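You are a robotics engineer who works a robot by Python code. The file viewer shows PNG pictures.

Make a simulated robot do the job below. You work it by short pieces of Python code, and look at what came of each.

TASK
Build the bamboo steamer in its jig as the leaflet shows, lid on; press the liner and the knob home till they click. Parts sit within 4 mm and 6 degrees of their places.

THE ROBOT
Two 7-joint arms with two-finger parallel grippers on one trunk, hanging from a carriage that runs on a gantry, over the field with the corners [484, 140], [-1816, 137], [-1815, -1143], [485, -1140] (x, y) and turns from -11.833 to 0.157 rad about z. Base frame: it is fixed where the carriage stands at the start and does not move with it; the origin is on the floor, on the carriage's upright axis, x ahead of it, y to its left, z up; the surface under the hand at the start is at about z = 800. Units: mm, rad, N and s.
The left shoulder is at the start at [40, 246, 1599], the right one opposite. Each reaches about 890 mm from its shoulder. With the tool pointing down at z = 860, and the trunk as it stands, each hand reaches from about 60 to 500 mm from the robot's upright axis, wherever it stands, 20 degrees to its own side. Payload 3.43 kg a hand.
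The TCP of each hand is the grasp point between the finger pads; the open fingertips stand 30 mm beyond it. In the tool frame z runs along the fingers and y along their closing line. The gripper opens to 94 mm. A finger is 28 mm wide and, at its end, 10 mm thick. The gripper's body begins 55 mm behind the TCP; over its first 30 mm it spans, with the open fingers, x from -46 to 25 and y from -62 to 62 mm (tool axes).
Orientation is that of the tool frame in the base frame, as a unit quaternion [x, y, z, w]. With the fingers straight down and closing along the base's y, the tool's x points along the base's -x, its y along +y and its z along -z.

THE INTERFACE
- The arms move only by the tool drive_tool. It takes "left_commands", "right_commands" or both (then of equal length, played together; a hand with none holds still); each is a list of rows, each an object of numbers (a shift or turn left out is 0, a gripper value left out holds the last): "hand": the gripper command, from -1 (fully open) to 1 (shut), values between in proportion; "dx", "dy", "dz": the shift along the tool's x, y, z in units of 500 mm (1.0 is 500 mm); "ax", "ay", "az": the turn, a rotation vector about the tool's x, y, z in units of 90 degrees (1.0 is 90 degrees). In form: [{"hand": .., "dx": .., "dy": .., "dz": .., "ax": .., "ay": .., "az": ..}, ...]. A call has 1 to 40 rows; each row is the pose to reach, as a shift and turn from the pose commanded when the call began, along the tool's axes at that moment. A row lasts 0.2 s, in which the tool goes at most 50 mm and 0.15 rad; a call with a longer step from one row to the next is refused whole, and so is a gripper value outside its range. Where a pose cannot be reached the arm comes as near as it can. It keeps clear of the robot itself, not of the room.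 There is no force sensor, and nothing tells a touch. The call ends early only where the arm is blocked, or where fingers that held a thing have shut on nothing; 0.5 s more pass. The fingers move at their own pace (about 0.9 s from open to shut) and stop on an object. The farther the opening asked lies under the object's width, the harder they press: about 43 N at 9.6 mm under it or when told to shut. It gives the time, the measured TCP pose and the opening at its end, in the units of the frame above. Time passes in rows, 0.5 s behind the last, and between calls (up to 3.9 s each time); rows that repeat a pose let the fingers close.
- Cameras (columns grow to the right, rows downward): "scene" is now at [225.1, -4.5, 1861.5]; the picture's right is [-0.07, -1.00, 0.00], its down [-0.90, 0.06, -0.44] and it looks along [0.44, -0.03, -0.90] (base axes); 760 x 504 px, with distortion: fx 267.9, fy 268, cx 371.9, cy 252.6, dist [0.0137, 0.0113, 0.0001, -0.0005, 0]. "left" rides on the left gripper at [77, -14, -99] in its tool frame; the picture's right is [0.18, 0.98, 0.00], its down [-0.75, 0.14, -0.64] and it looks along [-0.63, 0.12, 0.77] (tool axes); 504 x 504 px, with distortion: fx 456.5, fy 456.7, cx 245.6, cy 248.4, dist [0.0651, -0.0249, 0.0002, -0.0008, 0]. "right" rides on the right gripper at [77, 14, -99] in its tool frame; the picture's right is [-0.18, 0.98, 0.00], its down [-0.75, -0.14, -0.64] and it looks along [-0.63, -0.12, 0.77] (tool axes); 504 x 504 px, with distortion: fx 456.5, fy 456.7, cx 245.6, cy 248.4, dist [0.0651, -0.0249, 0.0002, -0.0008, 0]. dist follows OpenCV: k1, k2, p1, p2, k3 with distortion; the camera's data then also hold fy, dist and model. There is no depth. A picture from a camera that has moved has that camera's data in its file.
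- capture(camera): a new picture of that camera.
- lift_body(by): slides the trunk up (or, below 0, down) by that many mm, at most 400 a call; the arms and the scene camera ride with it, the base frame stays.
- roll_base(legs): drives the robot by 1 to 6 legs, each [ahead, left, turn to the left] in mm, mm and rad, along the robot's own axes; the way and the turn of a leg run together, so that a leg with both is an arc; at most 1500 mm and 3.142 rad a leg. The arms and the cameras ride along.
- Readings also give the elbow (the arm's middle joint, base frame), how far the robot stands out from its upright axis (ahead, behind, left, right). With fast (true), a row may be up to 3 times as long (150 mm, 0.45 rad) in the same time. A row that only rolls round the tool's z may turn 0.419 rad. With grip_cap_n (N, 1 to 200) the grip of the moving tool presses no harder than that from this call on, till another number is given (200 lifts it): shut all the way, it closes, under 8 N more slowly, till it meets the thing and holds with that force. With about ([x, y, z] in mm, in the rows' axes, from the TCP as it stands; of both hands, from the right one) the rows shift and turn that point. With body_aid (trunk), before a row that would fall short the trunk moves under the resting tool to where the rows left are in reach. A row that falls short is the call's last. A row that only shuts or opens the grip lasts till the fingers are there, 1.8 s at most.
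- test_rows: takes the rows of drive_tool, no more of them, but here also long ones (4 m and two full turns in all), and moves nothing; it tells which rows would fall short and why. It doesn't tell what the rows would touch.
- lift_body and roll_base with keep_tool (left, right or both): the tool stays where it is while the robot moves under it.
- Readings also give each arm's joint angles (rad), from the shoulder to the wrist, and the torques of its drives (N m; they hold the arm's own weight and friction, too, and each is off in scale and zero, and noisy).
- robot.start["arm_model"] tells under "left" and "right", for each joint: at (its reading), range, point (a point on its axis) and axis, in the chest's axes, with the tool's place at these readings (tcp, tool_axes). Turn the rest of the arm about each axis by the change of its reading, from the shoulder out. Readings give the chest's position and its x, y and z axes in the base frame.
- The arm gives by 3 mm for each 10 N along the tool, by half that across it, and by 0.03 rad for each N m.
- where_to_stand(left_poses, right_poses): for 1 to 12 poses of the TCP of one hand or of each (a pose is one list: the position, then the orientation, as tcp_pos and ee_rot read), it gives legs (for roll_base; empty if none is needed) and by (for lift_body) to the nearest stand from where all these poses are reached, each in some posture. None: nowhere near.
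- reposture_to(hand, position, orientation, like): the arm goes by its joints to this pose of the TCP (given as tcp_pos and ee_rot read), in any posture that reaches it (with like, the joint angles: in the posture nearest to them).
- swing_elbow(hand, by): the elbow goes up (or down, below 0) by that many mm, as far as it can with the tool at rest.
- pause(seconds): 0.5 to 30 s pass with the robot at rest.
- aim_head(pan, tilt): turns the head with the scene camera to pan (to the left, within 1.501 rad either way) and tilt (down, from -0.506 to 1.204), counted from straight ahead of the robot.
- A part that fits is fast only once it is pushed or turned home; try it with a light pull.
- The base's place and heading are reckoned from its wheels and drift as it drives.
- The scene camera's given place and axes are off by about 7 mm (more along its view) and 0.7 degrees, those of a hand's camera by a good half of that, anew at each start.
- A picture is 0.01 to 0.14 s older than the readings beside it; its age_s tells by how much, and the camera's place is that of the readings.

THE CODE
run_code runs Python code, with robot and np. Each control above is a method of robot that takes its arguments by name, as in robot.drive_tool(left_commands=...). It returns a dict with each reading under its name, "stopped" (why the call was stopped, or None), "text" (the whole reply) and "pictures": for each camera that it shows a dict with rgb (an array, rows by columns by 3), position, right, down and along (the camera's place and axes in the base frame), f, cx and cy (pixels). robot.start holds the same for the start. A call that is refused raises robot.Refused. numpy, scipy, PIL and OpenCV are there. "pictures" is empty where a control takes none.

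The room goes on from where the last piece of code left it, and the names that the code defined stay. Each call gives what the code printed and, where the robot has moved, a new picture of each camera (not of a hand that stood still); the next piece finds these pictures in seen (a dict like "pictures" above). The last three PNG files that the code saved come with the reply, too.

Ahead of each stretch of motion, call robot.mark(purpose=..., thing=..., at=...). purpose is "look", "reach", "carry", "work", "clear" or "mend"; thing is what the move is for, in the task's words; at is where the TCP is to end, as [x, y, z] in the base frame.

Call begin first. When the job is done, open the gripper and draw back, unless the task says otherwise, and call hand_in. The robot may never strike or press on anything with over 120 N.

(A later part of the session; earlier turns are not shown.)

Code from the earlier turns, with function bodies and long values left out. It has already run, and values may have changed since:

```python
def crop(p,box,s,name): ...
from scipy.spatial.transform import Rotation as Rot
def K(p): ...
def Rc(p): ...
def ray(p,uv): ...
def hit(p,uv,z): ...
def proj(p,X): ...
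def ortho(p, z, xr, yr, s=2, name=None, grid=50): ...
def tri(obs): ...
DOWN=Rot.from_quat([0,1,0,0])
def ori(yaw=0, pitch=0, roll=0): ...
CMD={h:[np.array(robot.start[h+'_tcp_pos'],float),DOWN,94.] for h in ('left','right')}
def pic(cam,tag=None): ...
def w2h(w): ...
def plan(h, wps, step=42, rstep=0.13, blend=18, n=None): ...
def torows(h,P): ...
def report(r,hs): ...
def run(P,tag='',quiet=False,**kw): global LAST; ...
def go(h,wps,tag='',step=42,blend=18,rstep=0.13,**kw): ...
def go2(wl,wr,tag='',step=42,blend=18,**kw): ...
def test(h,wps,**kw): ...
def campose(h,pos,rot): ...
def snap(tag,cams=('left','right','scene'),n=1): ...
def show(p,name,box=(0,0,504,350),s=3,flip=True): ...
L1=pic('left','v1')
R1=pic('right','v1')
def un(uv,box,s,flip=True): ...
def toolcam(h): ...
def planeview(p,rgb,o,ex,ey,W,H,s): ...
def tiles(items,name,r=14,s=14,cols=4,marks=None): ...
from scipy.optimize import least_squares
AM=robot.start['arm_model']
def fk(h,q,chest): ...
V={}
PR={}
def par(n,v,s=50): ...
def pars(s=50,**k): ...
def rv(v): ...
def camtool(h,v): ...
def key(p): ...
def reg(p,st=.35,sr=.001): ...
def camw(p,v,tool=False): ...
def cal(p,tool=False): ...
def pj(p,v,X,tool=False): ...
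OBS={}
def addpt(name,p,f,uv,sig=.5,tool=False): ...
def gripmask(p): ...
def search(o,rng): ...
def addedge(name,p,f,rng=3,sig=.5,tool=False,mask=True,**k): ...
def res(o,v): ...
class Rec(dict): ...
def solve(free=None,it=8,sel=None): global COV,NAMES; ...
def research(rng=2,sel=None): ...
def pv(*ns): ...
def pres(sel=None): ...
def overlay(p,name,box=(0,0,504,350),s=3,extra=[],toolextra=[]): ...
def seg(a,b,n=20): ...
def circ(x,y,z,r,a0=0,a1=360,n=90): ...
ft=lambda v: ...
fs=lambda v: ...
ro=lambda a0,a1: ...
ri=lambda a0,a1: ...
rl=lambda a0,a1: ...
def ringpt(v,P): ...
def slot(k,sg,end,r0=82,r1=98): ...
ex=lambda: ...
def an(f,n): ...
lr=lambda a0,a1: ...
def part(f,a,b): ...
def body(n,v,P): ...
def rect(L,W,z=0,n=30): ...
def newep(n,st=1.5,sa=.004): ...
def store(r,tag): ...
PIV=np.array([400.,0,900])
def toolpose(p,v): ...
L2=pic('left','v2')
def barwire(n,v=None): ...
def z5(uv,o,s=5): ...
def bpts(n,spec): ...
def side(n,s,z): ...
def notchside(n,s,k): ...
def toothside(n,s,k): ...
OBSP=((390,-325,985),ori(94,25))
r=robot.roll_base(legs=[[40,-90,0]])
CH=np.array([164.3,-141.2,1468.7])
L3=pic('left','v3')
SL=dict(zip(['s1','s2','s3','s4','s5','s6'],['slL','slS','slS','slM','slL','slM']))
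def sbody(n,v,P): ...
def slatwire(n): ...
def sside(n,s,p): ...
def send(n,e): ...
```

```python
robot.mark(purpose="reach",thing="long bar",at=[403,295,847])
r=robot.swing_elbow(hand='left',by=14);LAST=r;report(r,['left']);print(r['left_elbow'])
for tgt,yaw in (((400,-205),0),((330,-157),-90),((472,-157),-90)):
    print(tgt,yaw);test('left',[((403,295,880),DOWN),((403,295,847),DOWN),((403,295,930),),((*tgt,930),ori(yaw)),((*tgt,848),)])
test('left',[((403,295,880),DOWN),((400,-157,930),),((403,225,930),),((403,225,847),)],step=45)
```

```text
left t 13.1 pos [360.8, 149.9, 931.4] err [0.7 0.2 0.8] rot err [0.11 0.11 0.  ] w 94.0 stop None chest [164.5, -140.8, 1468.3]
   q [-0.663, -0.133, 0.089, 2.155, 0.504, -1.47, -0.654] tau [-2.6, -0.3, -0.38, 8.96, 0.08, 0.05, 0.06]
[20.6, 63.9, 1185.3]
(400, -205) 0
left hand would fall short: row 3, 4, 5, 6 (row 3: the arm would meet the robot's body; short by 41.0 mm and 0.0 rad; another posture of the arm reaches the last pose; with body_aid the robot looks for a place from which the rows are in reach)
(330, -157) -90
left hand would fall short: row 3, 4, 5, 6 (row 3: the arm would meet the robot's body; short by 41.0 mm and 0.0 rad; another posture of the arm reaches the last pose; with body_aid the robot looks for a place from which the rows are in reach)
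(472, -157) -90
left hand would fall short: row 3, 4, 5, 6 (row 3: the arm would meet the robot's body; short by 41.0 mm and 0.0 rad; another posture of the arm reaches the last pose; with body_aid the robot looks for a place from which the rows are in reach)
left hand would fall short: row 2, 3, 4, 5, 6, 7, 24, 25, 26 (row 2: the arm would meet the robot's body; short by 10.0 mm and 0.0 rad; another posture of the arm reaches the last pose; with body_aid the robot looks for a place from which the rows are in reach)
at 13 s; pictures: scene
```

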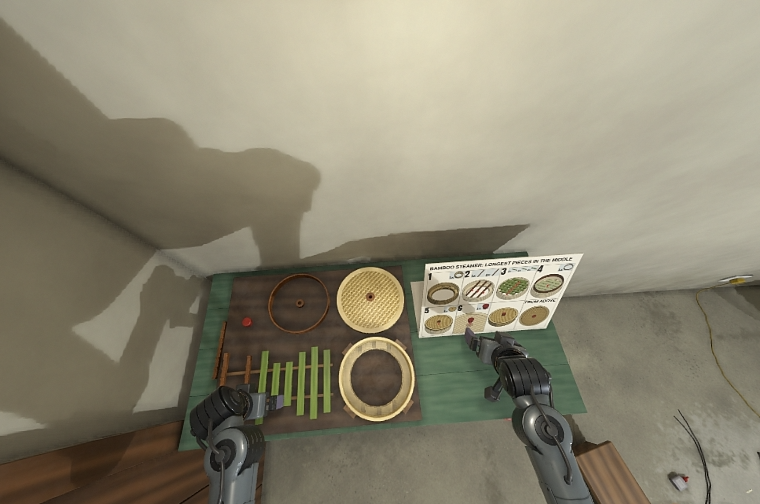

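```python
def ik(h,pos,rot,q0,q2=None,ch=None):
    ch=CH if ch is None else ch;rg=np.array(AM[h]['range'])
    def f(q):
        p,R,_,_=fk(h,q,ch);return np.r_[p-pos,300*(Rot.from_matrix(R)*rot.inv()).as_rotvec(),0.01*(q-q0),0 if q2 is None else 5*(q[1]-q2)]
    s=least_squares(f,np.clip(q0,rg[:,0]+.01,rg[:,1]-.01),bounds=(rg[:,0],rg[:,1]));return s.x,np.linalg.norm(s.fun[:6])
q0=np.array(LAST['left_joint angles'])
for q2 in(.2,.35,.5):
    q,e=ik('left',(385,295,915),DOWN,q0,q2);print(q,e,fk('left',q,CH)[2][3])
q,e=ik('left',(385,295,915),DOWN,q0,.3)
print(np.array([fk('left',q0+(q-q0)*t,CH)[0] for t in np.linspace(0,1,6)]))
```

```text
[-0.22 -0.06  0.45  1.8   1.47 -1.61 -1.91] 0.07541675680435583 [ 156.75   97.52 1131.93]
[-0.22 -0.06  0.45  1.8   1.47 -1.61 -1.91] 0.11833830926339885 [ 156.65   97.68 1131.94]
[-0.22 -0.06  0.45  1.8   1.47 -1.61 -1.91] 0.16118423885215832 [ 156.56   97.83 1131.95]
[[360.02 149.55 930.55]
 [365.91 191.48 922.83]
 [370.05 227.46 918.38]
 [373.68 256.74 916.12]
 [378.2  279.14 915.17]
 [385.02 295.01 915.07]]
at 13 s; pictures: none, as the robot has not moved
```

```python
def ik5(h,pos,rot,ch,q5=0,q0=np.array([0,0,0,1.6,0,-1.6,0.])):
    rg=np.array(AM[h]['range'])
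    def f(q):
        p,R,_,_=fk(h,q,ch);return np.r_[p-pos,300*(Rot.from_matrix(R)*rot.inv()).as_rotvec(),0.01*(q-q0),5*(q[4]-q5)]
    s=least_squares(f,q0,bounds=(rg[:,0],rg[:,1]));return s.x,np.linalg.norm(s.fun[:6])
T=[((403,295),0),((403,225),0),((403,140),0),((403,-10),0),((518,329),0),((400,-203),0),((330,-157),-90),((470,-157),-90),((545,80),-90),((640,175),0),((400,-60),0),((590,241),0)]
for ch in ((124,-51,1468),(164,-141,1468),(90,-185,1468),(80,-190,1468),(70,-200,1468)):
    for z in(848,930):
        o=[ik5('left',np.array([*t,z]),ori(y),np.array(ch)) for t,y in T]
        print(ch,z,'q2',np.array([q[1] for q,e in o]),'minq4 %.2f'%min(q[3] for q,e in o),'err',np.array([e for q,e in o]).round(0))
```

```text
(124, -51, 1468) 848 q2 [-0.13 -0.05  0.09  0.13 -0.   -0.22 -0.02 -0.21 -0.01 -0.01  0.08  0.02] minq4 1.02 err [0. 0. 0. 0. 0. 0. 0. 0. 0. 0. 0. 0.]
(124, -51, 1468) 930 q2 [-0.15 -0.05  0.1   0.15 -0.02 -0.18  0.01 -0.17 -0.   -0.01  0.1   0.01] minq4 1.33 err [0. 0. 0. 0. 0. 0. 0. 0. 0. 0. 0. 0.]
(164, -141, 1468) 848 q2 [-0.21 -0.22 -0.09  0.21  0.01  0.04  0.24  0.02  0.01  0.03  0.23  0.03] minq4 1.18 err [0. 0. 0. 0. 0. 0. 0. 0. 0. 0. 0. 0.]
(164, -141, 1468) 930 q2 [-0.24 -0.24 -0.09  0.24 -0.01  0.07  0.27  0.04  0.01  0.02  0.26  0.02] minq4 1.47 err [0. 0. 0. 0. 0. 0. 0. 0. 0. 0. 0. 0.]
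(90, -185, 1468) 848 q2 [-0.04 -0.1  -0.08  0.07  0.16  0.01  0.18 -0.04  0.    0.11  0.1   0.13] minq4 0.72 err [0. 0. 0. 0. 0. 0. 0. 0. 0. 0. 0. 0.]
(90, -185, 1468) 930 q2 [-0.07 -0.11 -0.09  0.08  0.13  0.03  0.21 -0.02  0.    0.09  0.12  0.11] minq4 1.11 err [0. 0. 0. 0. 0. 0. 0. 0. 0. 0. 0. 0.]
(80, -190, 1468) 848 q2 [-0.02 -0.08 -0.07  0.06  0.19  0.    0.17 -0.04  0.01  0.12  0.09  0.15] minq4 0.63 err [0. 0. 0. 0. 0. 0. 0. 0. 0. 0. 0. 0.]
(80, -190, 1468) 930 q2 [-0.04 -0.1  -0.08  0.07  0.15  0.02  0.2  -0.02  0.01  0.1   0.1   0.12] minq4 1.05 err [0. 0. 0. 0. 0. 0. 0. 0. 0. 0. 0. 0.]
(70, -200, 1468) 848 q2 [ 0.   -0.06 -0.07  0.05  0.22 -0.    0.16 -0.05  0.01  0.14  0.07  0.18] minq4 0.48 err [0. 0. 0. 0. 0. 0. 0. 0. 0. 0. 0. 0.]
(70, -200, 1468) 930 q2 [-0.02 -0.08 -0.08  0.05  0.18  0.02  0.19 -0.03  0.01  0.11  0.09  0.14] minq4 0.98 err [0. 0. 0. 0. 0. 0. 0. 0. 0. 0. 0. 0.]
at 13 s; pictures: none, as the robot has not moved
```

```python
robot.mark(purpose="reach",thing="long bar",at=[403,295,847])
r=robot.roll_base(legs=[[-74,-44,0]],keep_tool='both');print(r['text']);LAST=r
for h in('left','right'):
    f=fk(h,r[h+'_joint angles'],np.zeros(3));print(h,f[0],np.array(r[h+'_tcp_pos'])-f[0],CMD[h][0]-f[0],(Rot.from_matrix(f[1])*CMD[h][1].inv()).as_rotvec(degrees=True),(Rot.from_quat(r[h+'_ee_rot'])*CMD[h][1].inv()).as_rotvec(degrees=True))
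for tgt,yaw in (((400,-205),0),((330,-157),-90),((472,-157),-90)):
    print(tgt,yaw);test('left',[((403,295,880),DOWN),((403,295,847),DOWN),((403,295,930),),((*tgt,930),ori(yaw)),((*tgt,848),)])
test('left',[((403,295,880),DOWN),((400,-157,930),),((403,225,930),),((403,225,847),)],step=45)
for tgt,yaw in (((590,241),0),((545,80),-90),((518,329),0)):
    print(tgt,yaw);test('left',[((*tgt,930),ori(yaw)),((*tgt,840),)])
test('right',[OBSP])
```

```text
t: 15.7
left_tcp_pos: [361.7, 149.5, 931.0]
left_ee_rot: [0.001, 1.0, 0.001, -0.001]
left_width: 94.0
left_joint angles: [-0.414, -0.08, 0.201, 2.007, 0.466, -1.587, -0.682]
left_joint torques: [0.89, 2.0, -0.38, 9.1, 0.06, 0.01, 0.04]
left_elbow: [19.4, 40.4, 1145.5]
right_tcp_pos: [459.7, -462.8, 971.4]
right_ee_rot: [0.136, 0.959, -0.036, 0.248]
right_width: 94.2
right_joint angles: [-0.429, 0.232, -0.188, 2.068, 0.356, -1.147, 0.222]
right_joint torques: [3.33, -0.01, -0.11, 10.39, -0.15, 0.69, 0.03]
right_elbow: [21.3, -501.3, 1157.1]
trunk travel left (down, up): [-622.0, 159.0]
robot x, y, heading: [90.0, -183.7, -0.003]
stands out: [412.0, 139.0, 397.0, 382.0]
chest position: [90.4, -183.7, 1469.3]
chest axes: [[1.0, -0.0016, 0.0002], [0.0016, 1.0, 0.0], [-0.0002, 0.0, 1.0]]
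head pan, tilt: [-0.07, 1.119]
left [ 269.57  335.88 -537.63] [  92.13 -186.38 1468.63] [  90.53 -186.18 1468.23] [ 0.08 -0.01 -0.01] [ 0.11  0.11 -0.11]
right [ 370.75 -278.27 -497.3 ] [  88.95 -184.53 1468.7 ] [  89.85 -183.83 1468.  ] [-0.07 -0.01 -0.06] [ 0.01 -0.02  0.03]
(400, -205) 0
every row is in reach
(330, -157) -90
every row is in reach
(472, -157) -90
every row is in reach
every row is in reach
(590, 241) 0
every row is in reach
(545, 80) -90
every row is in reach
(518, 329) 0
every row is in reach
every row is in reach
at 16 s; pictures: scene
```

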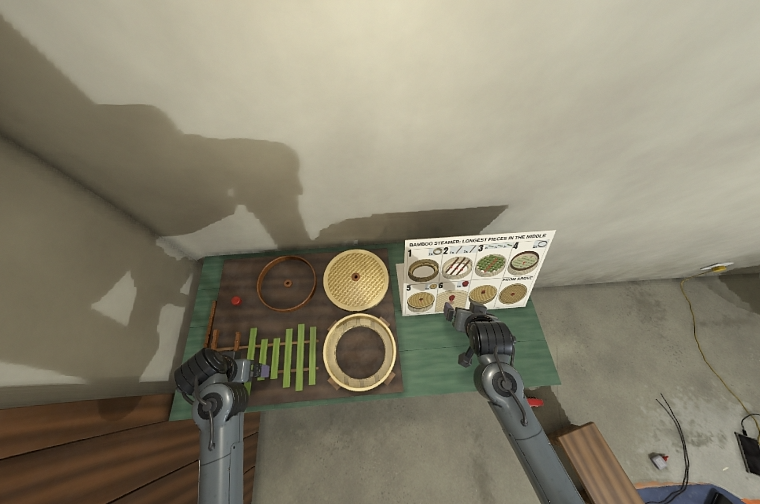

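```python
CH=np.array([90.4,-184.9,1468.5]);newep('e2',.5,.001);L3['ep']='e2'
snap('v4',('left',));L4=pic('left')
def copyobs(src,dst,sel=lambda k:True,rng=2.5):
    for k,o in list(OBS.items()):
        if o['p'] is src and o['kind']=='edge' and not o['tool'] and sel(k):
            addedge(k[len(key(src)):],dst,o['f'],rng,o['sig'],neff=o.get('neff',8))
copyobs(L3,L4)
robot.mark(purpose="reach",thing="long bar",at=[403,295,848])
r=go2([((402.9,295.3,890),DOWN,34),((402.9,295.3,848),)],[OBSP],blend=12)
snap('g1');G1=pic('left');O1=pic('right')
ringex=lambda:[ro(0,360)(V),ri(0,360)(V),rl(0,360)(V)]+[slot(k,s,e)(V) for k in(-1,0,1) for s in(-1,1) for e in(-1,1)]
def tipw(w):return np.vstack([seg((V['fw'],s*w/2,30),(-V['fw'],s*w/2,30),10) for s in(-1,1)]+[seg((V['fw'],s*w/2,30),(V['fw'],s*w/2,5),10) for s in(-1,1)])
overlay(G1,'a.png',extra=[barwire(n) for n in('bL','bA','bB')],toolextra=[tipw(G1['width'])]);overlay(O1,'b.png',extra=ringex())
```

```text
left t 19.5 pos [403.5, 295.4, 847.9] err [ 0.6  0.1 -0.1] rot err [ 0.    0.23 -0.23] w 34.3 stop None chest [90.1, -183.8, 1469.6]
   q [-0.014, -0.07, 0.702, 1.459, 0.281, -1.398, -0.983] tau [6.91, 5.84, -0.39, 8.98, -0.02, 0.14, 0.04]
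right t 19.5 pos [390.8, -326.7, 985.7] err [ 0.8 -1.7  0.7] rot err [-0.07 -0.13 -0.04] w 94.2 stop None chest [90.1, -183.8, 1469.6]
   q [0.072, 0.621, -0.473, 1.974, -1.454, -0.607, 0.48] tau [8.16, 3.17, 3.53, 7.99, 0.16, 0.55, 0.1]
at 19 s; pictures: scene, right, left, a.png, b.png
```

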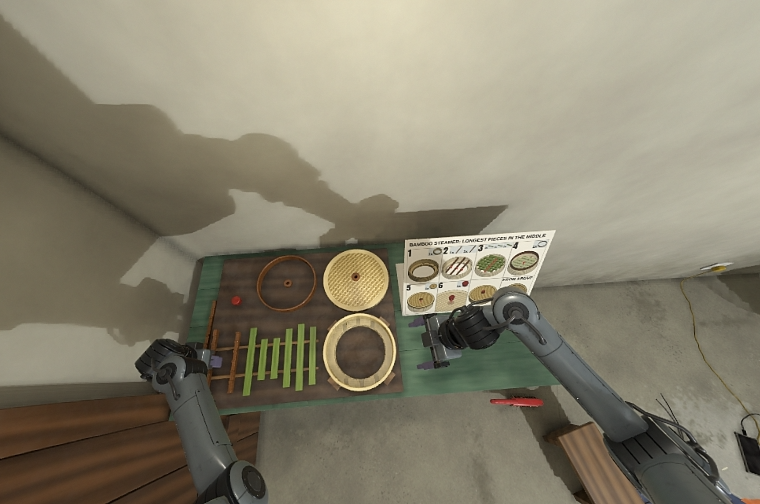

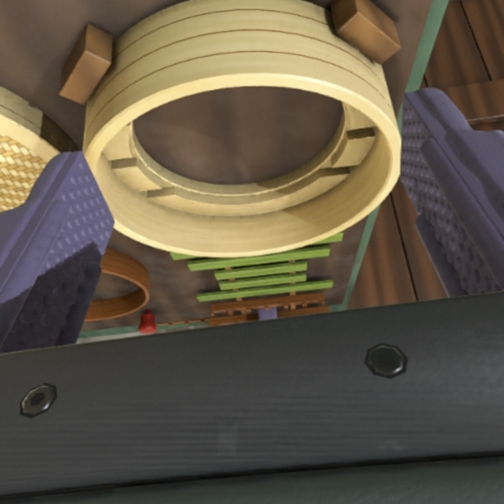

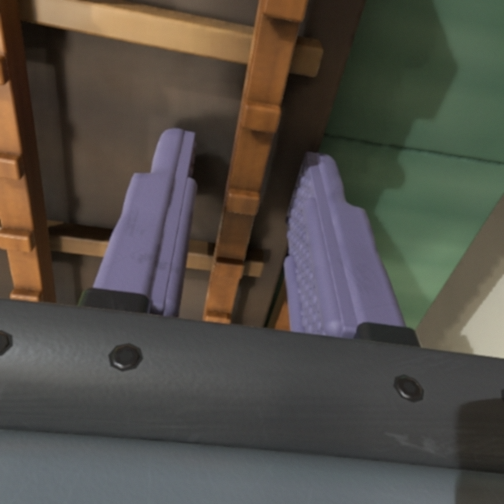

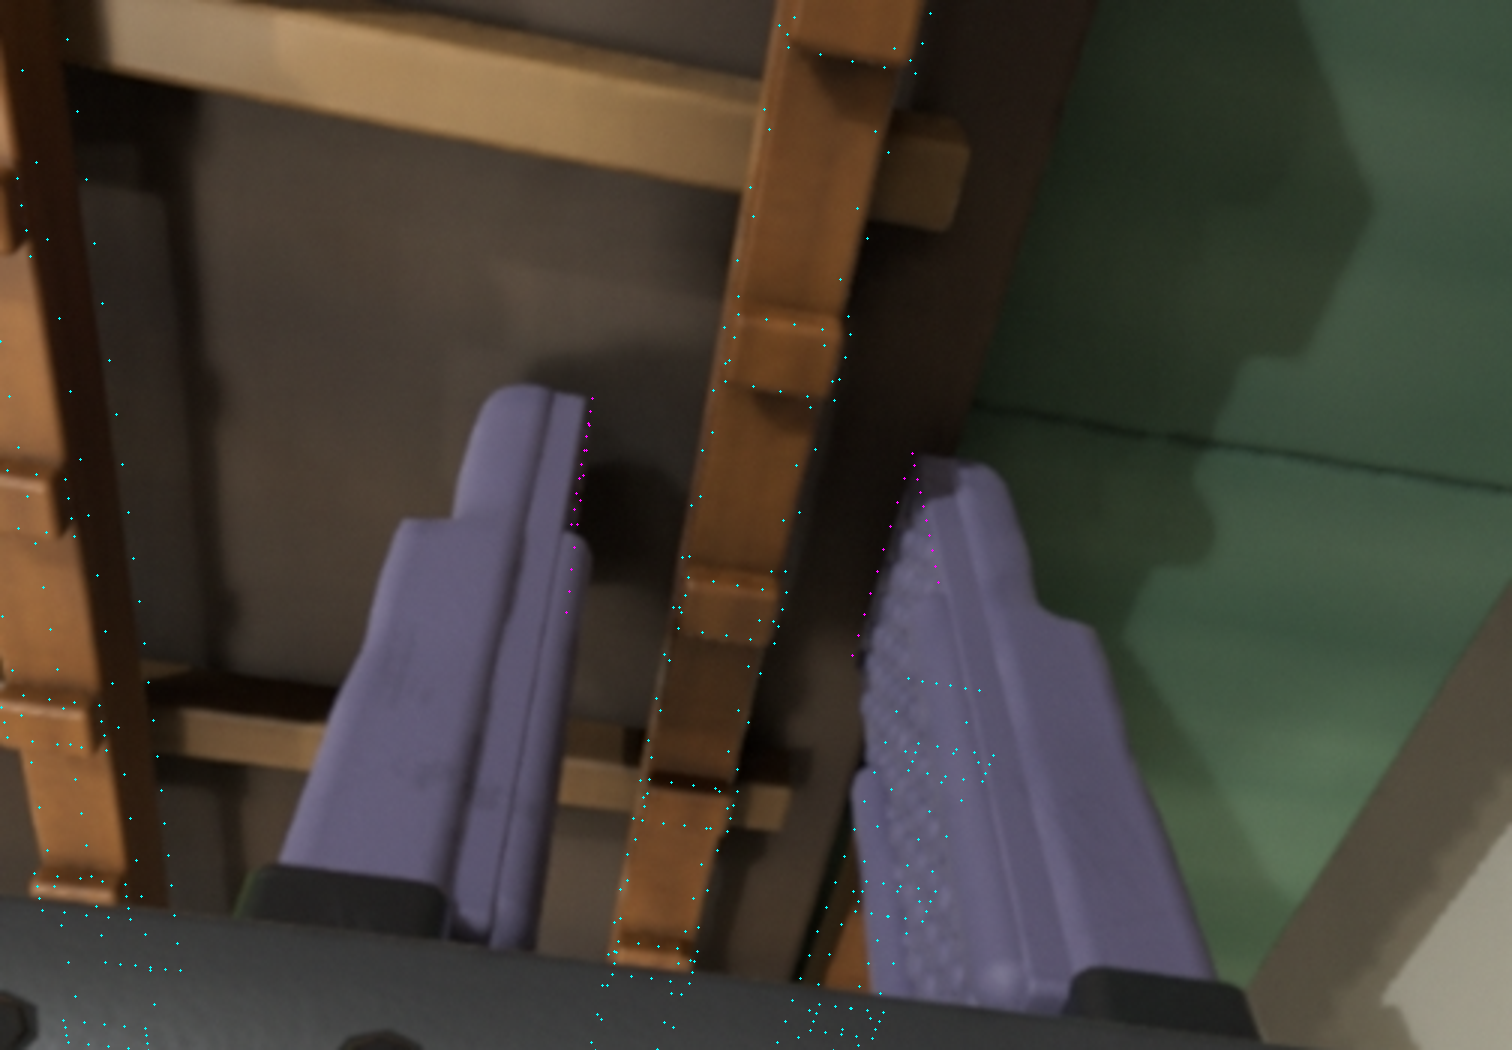

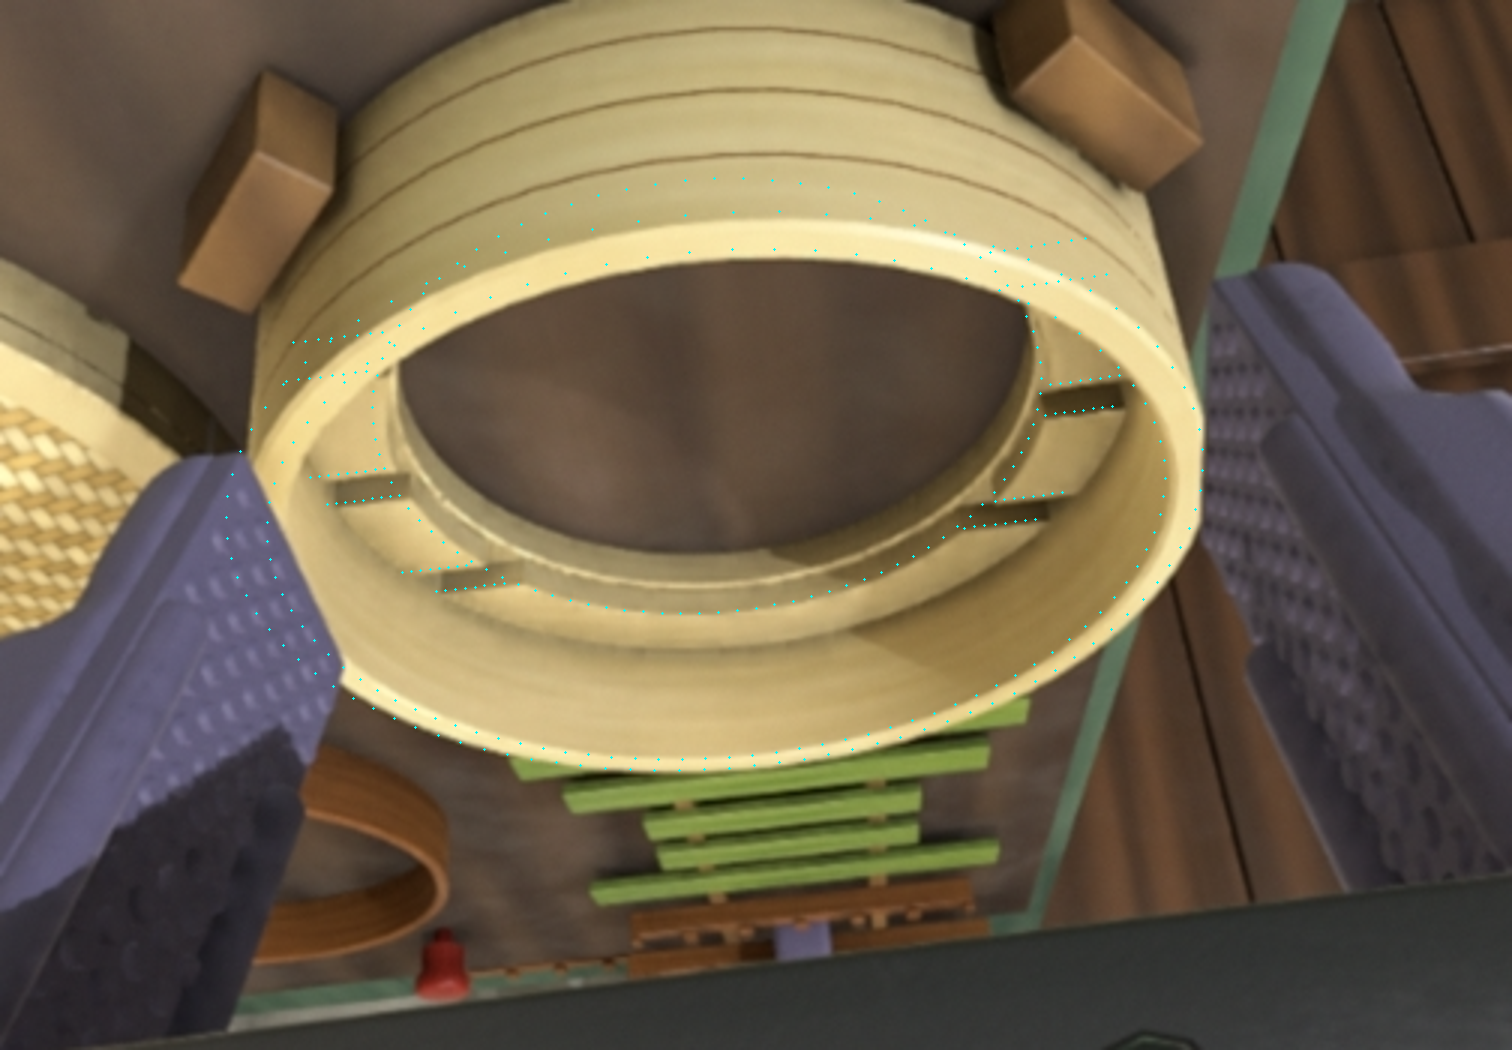

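```python
addpt('bL',G1,bpts('bL','f1 n2 f2 n3 f3 n4 n5'.split()),z5([(848,58),(789,318),(780,391),(731,577),(723,639),(689,788),(653,950)],(0,0),3),.8)
addpt('bA',G1,bpts('bA','n4 n5'.split()),z5([(46,707),(76,887)],(0,0),3),.8)
for s in(-1,1):addedge('bLs%d'%s,G1,side('bL',s,(lambda v:-v['td']) if s>0 else (lambda v:-v['bh'])),3)
addedge('ro',O1,ro(-25,215),3.5,neff=12);addedge('ri',O1,ri(225,310),3);addedge('rl',O1,rl(45,135),2)
for e in(-1,1):
    for k in(0,1):addedge('sl%d%d'%(k,e),O1,slot(k,1,e),2,neff=2)
solve();research(2,lambda k:'_g1_' in k);solve()
pv('bLx','bLy','bLz','bLa','bAx','bAy','bAz','cx','cy','cyaw','zt','zl','ri','rl','zb');pres(lambda k:'_g1_' in k)
def grip(h,w,pos=None,**kw):
    return run({h:[(np.array(pos,float) if pos is not None else CMD[h][0],CMD[h][1],w)]},**kw)
r=grip('left',0)
snap('g1c',('left',))
robot.mark(purpose="carry",thing="long bar",at=[400,-158,853])
x0,y0=V['cx'],V['cy']
r=go('left',[((402.9,295.3,895),),((402,100,925),),((x0,y0,925),),((x0,y0,906),)],blend=14)
snap('h1');H1=pic('left');O2=pic('right')
def inhand(n,g):
    T,R=toolpose(g,V);return (barwire(n)-T)@R
IH=inhand('bL',G1)
def now(IH,p):T,R=toolpose(p,V);return IH@R.T+T
overlay(H1,'a.png',extra=ringex(),toolextra=[IH]);overlay(O2,'b.png',extra=ringex()+[now(IH,H1)],box=(70,50,420,330),s=4)
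```

```text
bLx=401.77±0.39  bLy=294.83±0.29  bLz=833.84±0.67  bLa=0.06±0.07  bAx=402.11±0.39  bAy=224.84±0.26  bAz=833.74±0.64  cx=399.53±0.38  cy=-157.26±0.49  cyaw=0.08±0.11  zt=869.77±0.67  zl=831.19±0.72  ri=99.78±0.16  rl=79.56±0.14  zb=809.29±1.00
left_g1_bL [-0.4 -0.6  0.5  0.9 -1.5 -0.   1.   2.6 -0.1 -0.5  0.6 -0.3  1.  -0.4]; left_g1_bA [-0.8 -1.5  0.1 -1.3]; left_g1_bLs-1 n27 -0.03/0.12; left_g1_bLs1 n29 0.29/0.57; right_g1_ro n59 0.03/0.15; right_g1_ri n90 0.09/0.13; right_g1_rl n90 0.07/0.11; right_g1_sl0-1 n8 0.03/0.12; right_g1_sl1-1 n8 0.02/0.05; right_g1_sl01 n8 0.09/0.09; right_g1_sl11 n8 -0.10/0.11
left t 20.2 pos [403.4, 295.5, 847.8] err [ 0.5  0.2 -0.2] rot err [ 0.    0.23 -0.23] w 9.0 stop None chest [90.1, -183.8, 1469.6]
   q [-0.014, -0.07, 0.702, 1.459, 0.281, -1.398, -0.983] tau [6.16, 4.98, -0.97, 8.92, 0.04, 0.05, 0.07]
left t 23.5 pos [398.9, -157.5, 906.0] err [-0.63 -0.24  0.  ] rot err [ 0.    0.34 -0.23] w 9.0 stop None chest [90.1, -183.8, 1469.6]
   q [-0.072, 0.07, -0.808, 1.665, 0.62, -1.569, 0.188] tau [4.86, -4.66, -1.05, 8.7, -0.02, 0.12, 0.03]
at 23 s; pictures: scene, left, a.png, b.png
```

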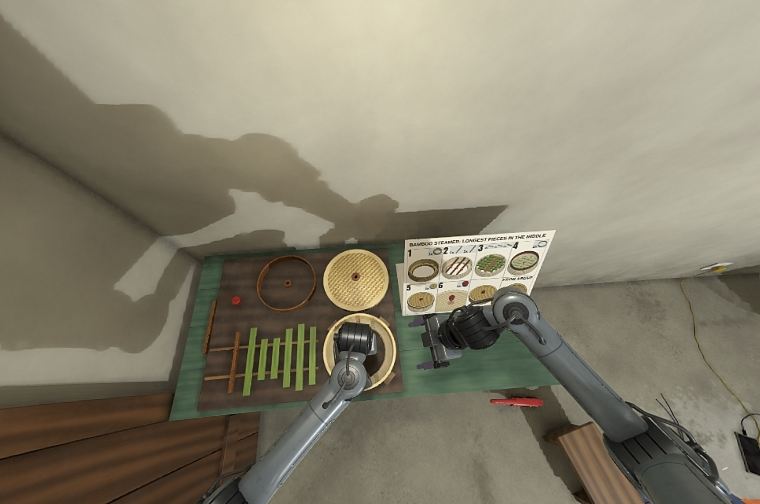

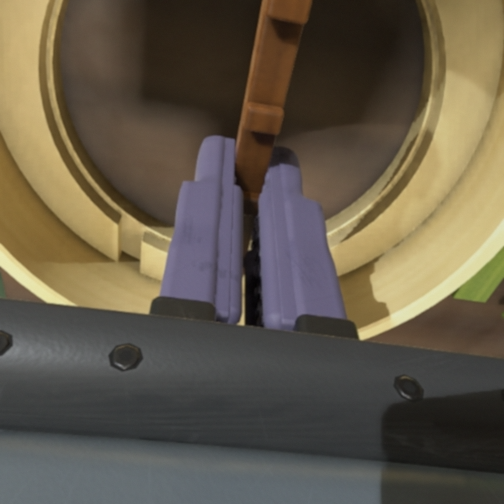

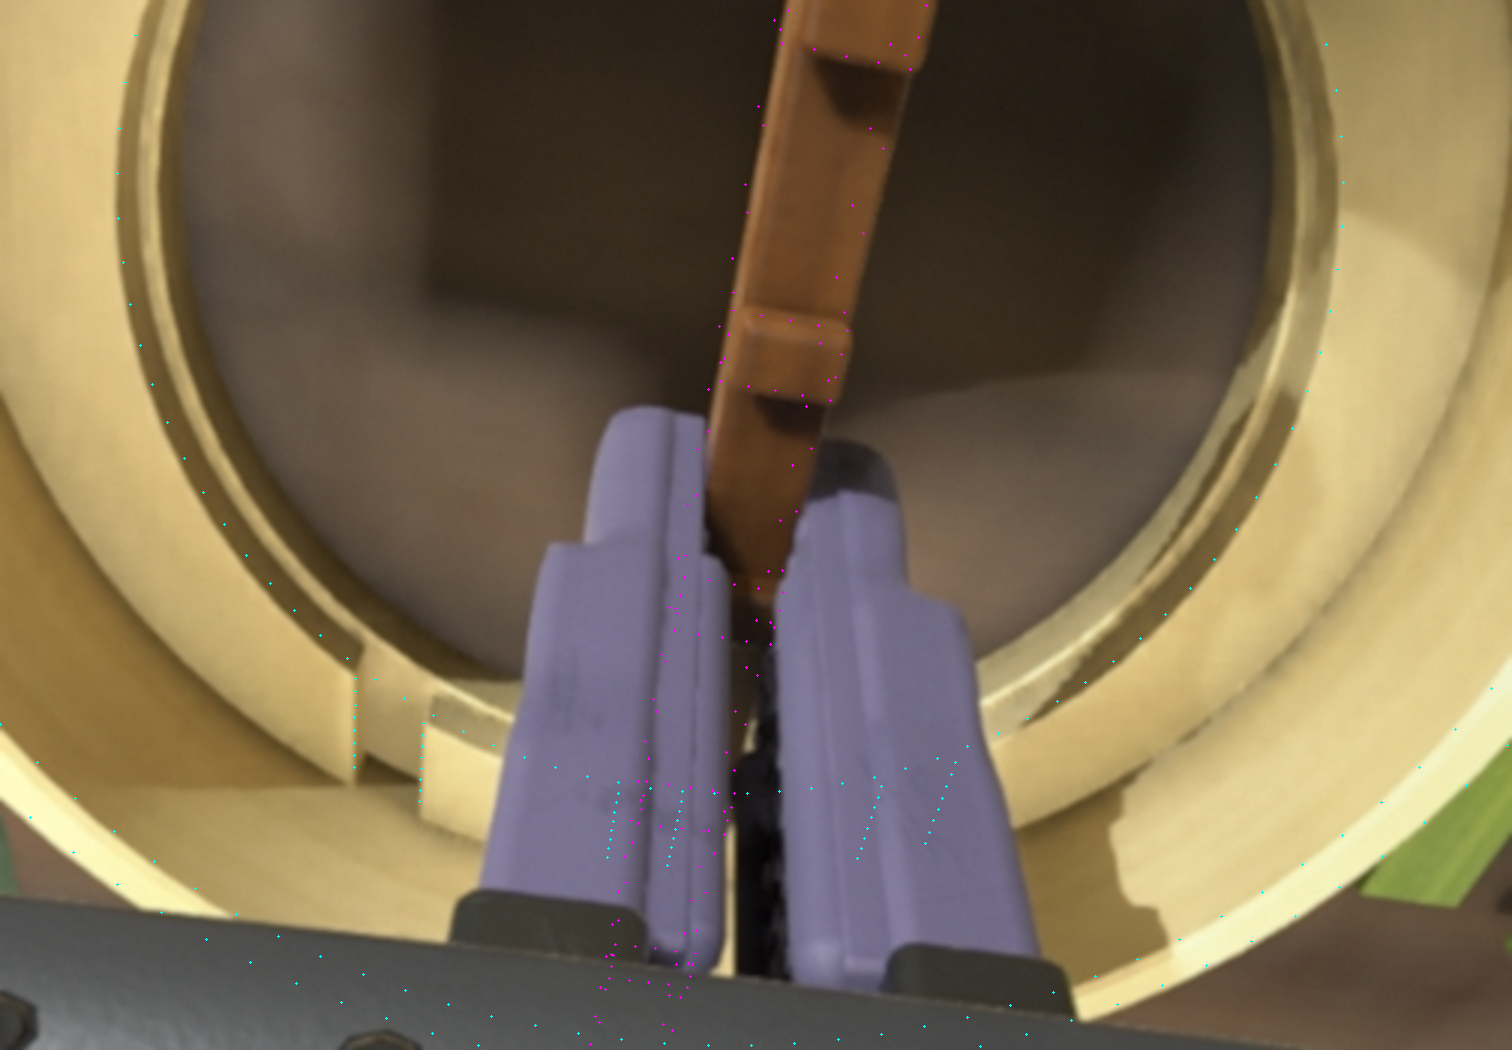

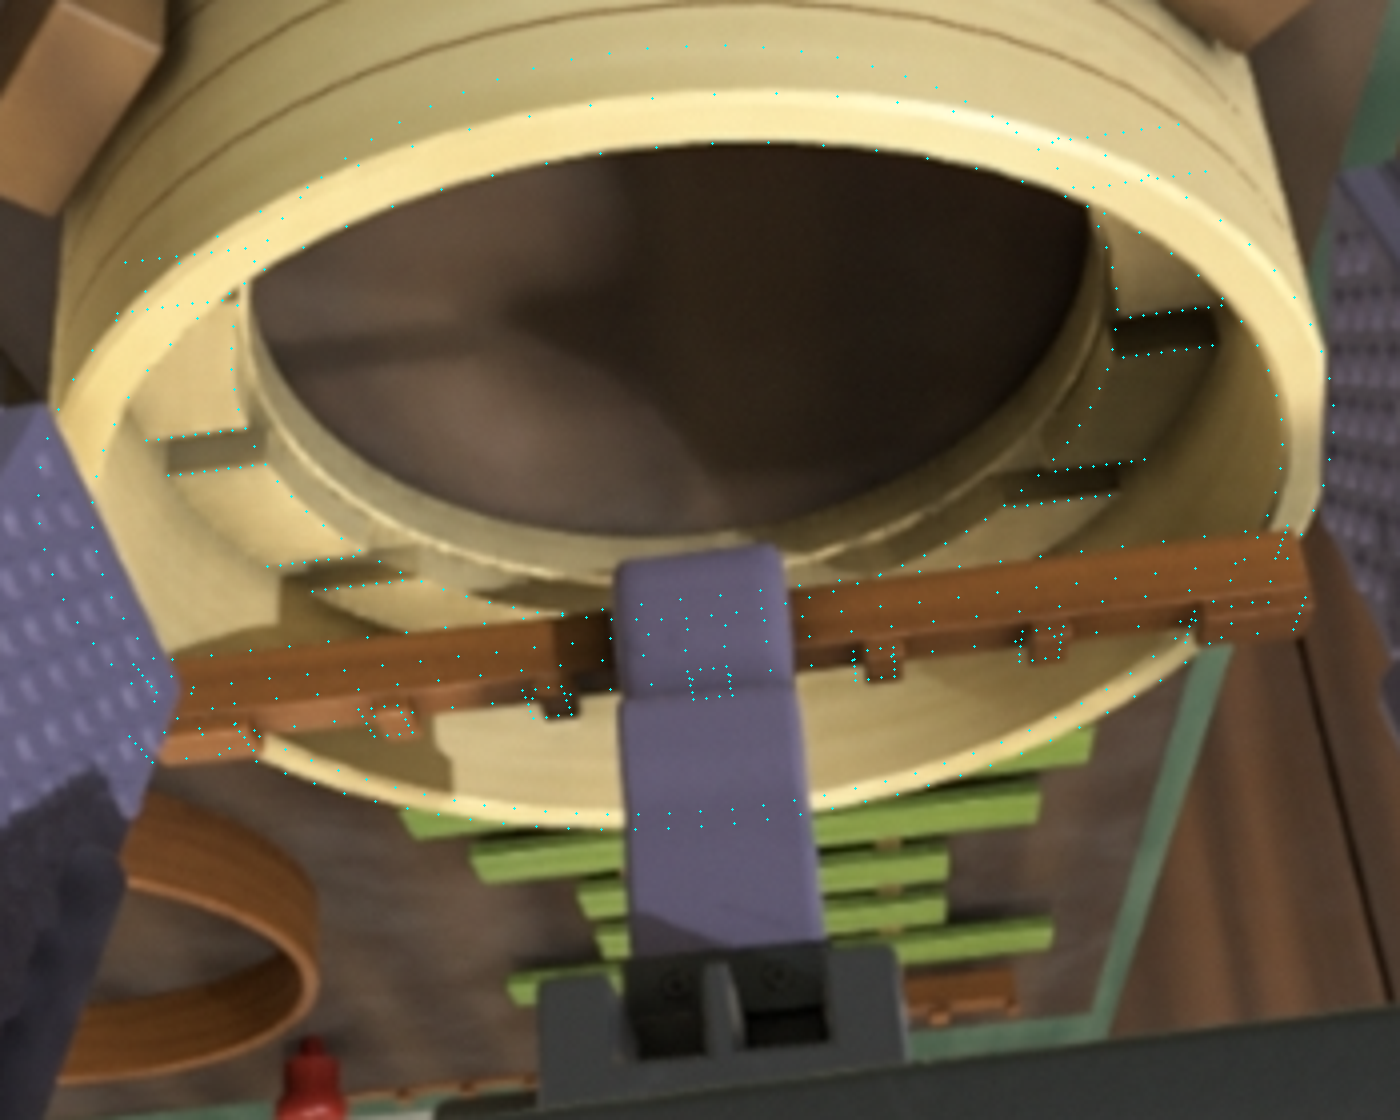

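```python
def alias(p,q):  # same pose as q
    p['posekey']=key(q)
def toolpose(p,v):
    k=p.get('posekey',key(p))
    d=[v[k+str(i)] for i in range(6)] if k+'0' in V else np.zeros(6)
    T,R=p['cmd'][0]+d[:3],rv(d[3:])@p['cmd'][1].as_matrix()
    if p.get('ep'):
        e=[v[p['ep']+'_%d'%i] for i in range(6)];T=rv([0,0,e[5]])@(T-PIV)+PIV+e[:3];R=rv(e[3:])@R
    elif p['cam']=='left':R=rv([v['eL_%d'%i] for i in range(3)])@R
    return T,R
for i in range(3):par('eL_%d'%i,[0,.001,-.001][i],.0015)
alias(O2,O1)
addedge('rl1',H1,rl(-115,-42),3);addedge('rl2',H1,rl(45,110),3);addedge('ro1',H1,ro(-65,-35),3,neff=4);addedge('ro2',H1,ro(38,75),3,neff=4)
for s in(-1,1):addedge('sl%d'%s,H1,slot(-1,s,1),2,neff=2)
def newheld(n,x=0,z=15,sy=.15):
    par(n+'_x',x,2);par(n+'_y',0,sy);par(n+'_z',z,2);par(n+'_p',0,.01);par(n+'_w',0,.002)
def heldT(n,v,P):  # part frame (x fwd,y left,z up at yaw 0) -> tool frame
    P=np.array(P,float).reshape(-1,3)@rv([0,v[n+'_p'],v[n+'_w']]).T
    return P*[-1,1,-1]+[v[n+'_x'],v[n+'_y'],v[n+'_z']]
def heldW(n,v,P,p):
    T,R=toolpose(p,v);return heldT(n,v,P)@R.T+T
newheld('hL',1.1,14.5)
solve();research(2,lambda k:'_h1_' in k);solve()
pv('cx','cy','cyaw','zt','zl',*[key(H1)+str(i) for i in range(6)],'eL_0','eL_1','eL_2');pres(lambda k:'_h1_' in k)
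def barlocal(L):
    v=dict(V);v.update(tx=0,ty=0,tz=0,ta=0,tl=L);return barwire('t',v)
overlay(O2,'a.png',extra=[heldW('hL',V,barlocal(V['bLl']),H1)],box=(260,170,410,235),s=10)
overlay(O2,'b.png',extra=[heldW('hL',V,barlocal(V['bLl']),H1)],box=(100,190,250,255),s=10)
```

```text
cx=400.01±0.35  cy=-157.33±0.31  cyaw=0.09±0.09  zt=869.80±0.53  zl=831.37±0.57  left_h1_0=-0.67±0.27  left_h1_1=0.01±0.29  left_h1_2=-0.12±0.30  left_h1_3=-0.00±0.05  left_h1_4=0.03±0.06  left_h1_5=-0.01±0.05  eL_0=0.06±0.07  eL_1=0.11±0.07  eL_2=-0.12±0.06
left_h1_rl1 n87 -0.13/0.19; left_h1_rl2 n86 -0.12/0.20; left_h1_ro1 n31 0.19/0.19; left_h1_ro2 n76 0.01/0.17; left_h1_sl-1 n8 -0.11/0.13; left_h1_sl1 n8 0.19/0.19
at 23 s; pictures: a.png, b.png
```

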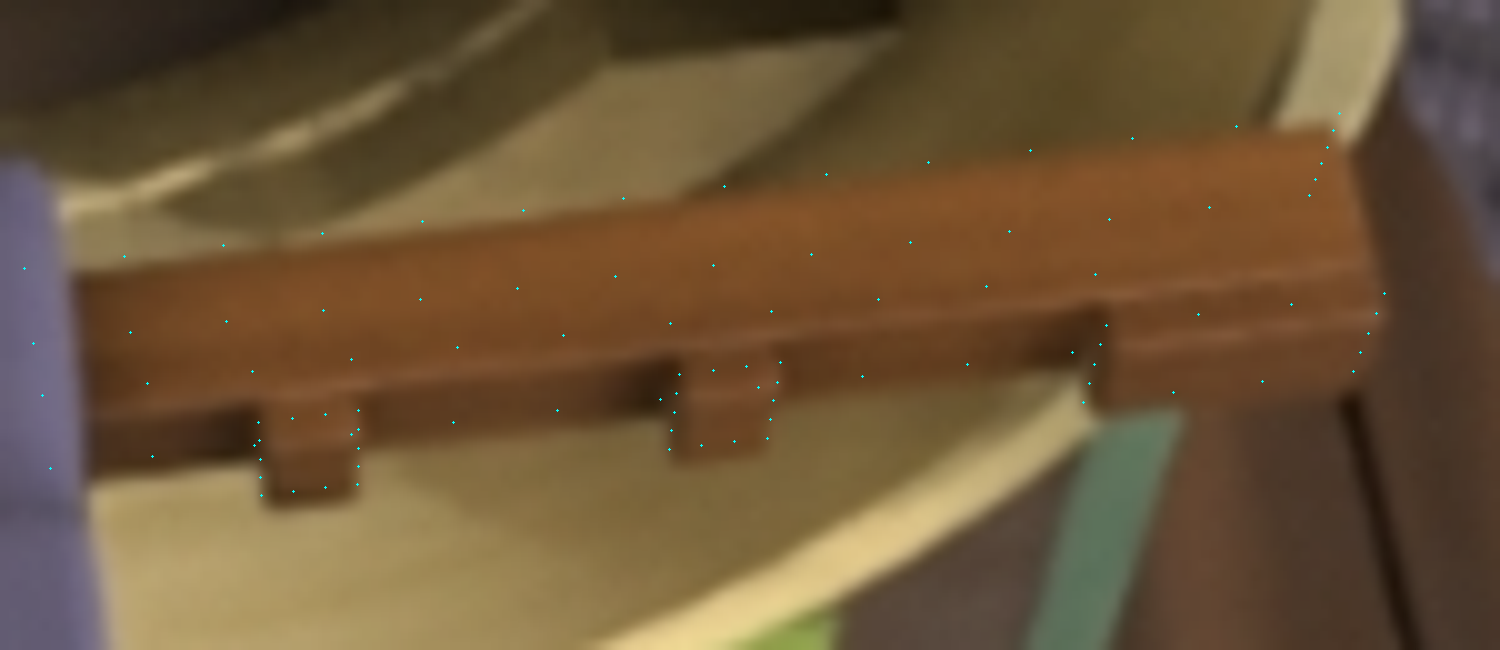

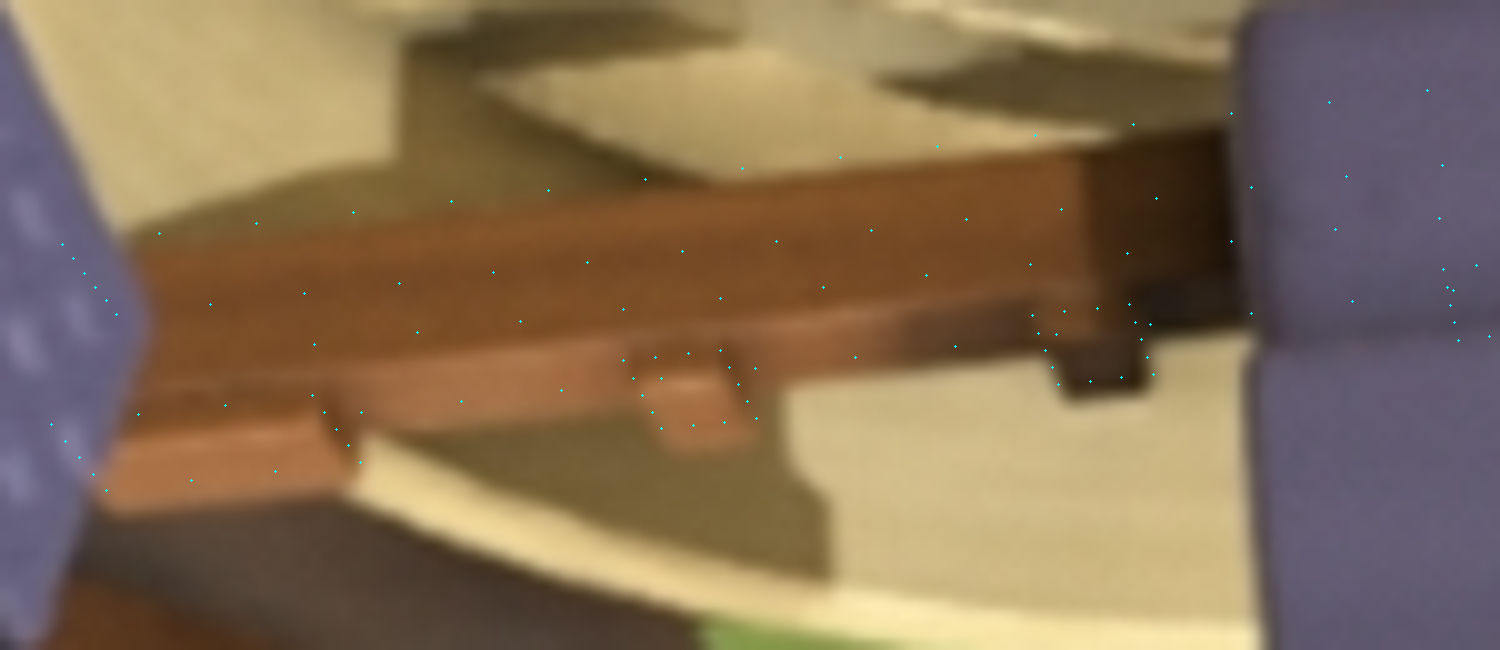

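```python
def heldbar_obs(n,L,H,O,left=True,rng=3):
    if left:
        addedge(n+'s-',H,lambda v:heldT(n,v,seg((-55,-v['bw']/2,-v['bh']),(-18,-v['bw']/2,-v['bh']))),3,tool=True)
        addedge(n+'s+',H,lambda v:heldT(n,v,seg((-48,v['bw']/2,-v['td']),(-34,v['bw']/2,-v['td']))),3,tool=True,neff=4)
        for k in(1,2):addedge(n+'f%d'%k,H,(lambda k:lambda v:heldT(n,v,seg(((k-2.5)*28-v['nw']/2,-1,0),((k-2.5)*28-v['nw']/2,3.5,0),6)))(k),4,tool=True,neff=1)
    if O is not None:
        for e in(-1,1):addedge(n+'b%d'%e,O,(lambda e:lambda v:heldW(n,v,seg((e*18,-4.8,-13.8),(e*80,-4.8,-13.8)),H))(e),rng,neff=4)
        for k in(1,2,4,5):
            addedge(n+'t%d'%k,O,(lambda k:lambda v:heldW(n,v,seg(((k-3)*28-1.2,4.8,-.2),((k-3)*28+1.2,4.8,-.2),3),H))(k),rng,neff=1)
def heldbar_x(n,H,O,rng=2):
    for k in(1,2,4,5):
        for s in(-1,1):addedge(n+'x%d%d'%(k,s),O,(lambda k,s:lambda v:heldW(n,v,seg(((k-3)*28+s*3.1,0.8,-.4),((k-3)*28+s*3.1,3,-.4),3),H))(k,s),rng,neff=1,tw=(-.5,.5))
def heldpose(n,H):
    P=heldW(n,V,[(0,0,0),(-90,0,0),(90,0,0)],H);print('held centre',P[0],'ends',P[1],P[2],'ring',round(V['cx'],2),round(V['cy'],2),'yaw %.2f'%(V['cyaw']*57.3));return P[0]
heldbar_obs('hL',198,H1,O2);solve();heldbar_x('hL',H1,O2);solve()
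pres(lambda k:'_h1_hL' in k);pv('hL_x','hL_y','hL_z','hL_p','hL_w','zt','zl');c=heldpose('hL',H1)
t=CMD['left'][0]+[V['cx']-c[0],V['cy']-c[1],0];t[2]=898.8
r=go('left',[(t,)])
snap('h1b',('left','right'));H=pic('left');O=pic('right');alias(O,O1)
def ringobs(H,rng=3):
    addedge('rl1',H,rl(-115,-42),rng);addedge('rl2',H,rl(45,110),rng);addedge('ro1',H,ro(-65,-35),rng,neff=4);addedge('ro2',H,ro(38,75),rng,neff=4)
ringobs(H)
for s in(-1,1):addedge('sl%d'%s,H,slot(-1,s,1),2,neff=2)
heldbar_obs('hL',198,H,O);solve();heldbar_x('hL',H,O);solve();pres(lambda k:'_h1b_' in k);c=heldpose('hL',H);pv('zt','zl',*[key(H)+str(i) for i in range(6)])
overlay(O,'a.png',extra=ringex()+[heldW('hL',V,barlocal(V['bLl']),H)],box=(70,50,420,330),s=4)
```

```text
left_h1_hLs- n18 -0.01/0.09; left_h1_hLs+ n20 0.15/0.18; left_h1_hLf1 n6 0.18/0.26; left_h1_hLf2 n6 -0.52/0.52; right_h1_hLb-1 n20 0.55/0.55; right_h1_hLb1 n20 -0.24/0.25; right_h1_hLt1 n3 1.29/1.29; right_h1_hLt2 n3 1.41/1.41; right_h1_hLt4 n3 1.53/1.53; right_h1_hLt5 n0 0.00/0.00; right_h1_hLx1-1 n3 0.49/0.49; right_h1_hLx11 n2 -0.39/0.39; right_h1_hLx2-1 n3 0.67/0.67; right_h1_hLx21 n3 0.02/0.04; right_h1_hLx4-1 n3 0.92/0.92; right_h1_hLx41 n3 -0.01/0.11; right_h1_hLx5-1 n3 -0.34/0.34; right_h1_hLx51 n3 -0.19/0.19
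hL_x=0.68±0.26  hL_y=0.08±0.10  hL_z=13.71±0.48  hL_p=0.10±0.19  hL_w=-0.04±0.10  zt=869.90±0.52  zl=831.51±0.55
held centre [ 398.09 -157.21  892.17] ends [ 308.09 -156.94  892.49] [ 488.09 -157.48  891.85] ring 400.0 -157.34 yaw 0.09
left t 24.0 pos [399.9, -157.0, 897.9] err [-1.54  0.39 -0.9 ] rot err [ 0.    0.34 -0.23] w 9.0 stop None chest [90.1, -183.8, 1469.6]
   q [-0.079, 0.054, -0.787, 1.641, 0.609, -1.546, 0.176] tau [5.14, -5.13, -1.25, 8.77, 0.12, 0.09, 0.02]
left_h1b_rl1 n86 -0.09/0.11; left_h1b_rl2 n86 0.02/0.20; left_h1b_ro1 n12 0.16/0.16; left_h1b_ro2 n67 -0.08/0.23; left_h1b_sl-1 n8 -0.23/0.25; left_h1b_sl1 n8 0.12/0.14; left_h1b_hLs- n18 -0.01/0.06; left_h1b_hLs+ n20 0.13/0.15; left_h1b_hLf1 n6 0.18/0.20; left_h1b_hLf2 n6 -0.42/0.42; right_h1b_hLb-1 n18 0.52/0.52; right_h1b_hLb1 n16 -0.14/0.20; right_h1b_hLt1 n3 1.55/1.55; right_h1b_hLt2 n3 1.62/1.62; right_h1b_hLt4 n3 1.60/1.60; right_h1b_hLt5 n3 2.18/2.18; right_h1b_hLx1-1 n3 0.08/0.15; right_h1b_hLx11 n3 -0.71/0.75; right_h1b_hLx2-1 n3 0.38/0.38; right_h1b_hLx21 n3 -0.05/0.05; right_h1b_hLx4-1 n3 1.01/1.01; right_h1b_hLx41 n3 0.06/0.06; right_h1b_hLx5-1 n3 -0.08/0.08; right_h1b_hLx51 n3 -0.25/0.25
held centre [ 400.33 -156.97  885.11] ends [ 310.33 -156.72  885.23] [ 490.33 -157.23  885.  ] ring 400.18 -157.59 yaw 0.08
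zt=869.91±0.49  zl=831.56±0.52  left_h1b_0=-0.42±0.22  left_h1b_1=0.31±0.23  left_h1b_2=0.00±0.23  left_h1b_3=0.01±0.05  left_h1b_4=0.00±0.05  left_h1b_5=0.00±0.05
at 24 s; pictures: scene, left, a.png
```

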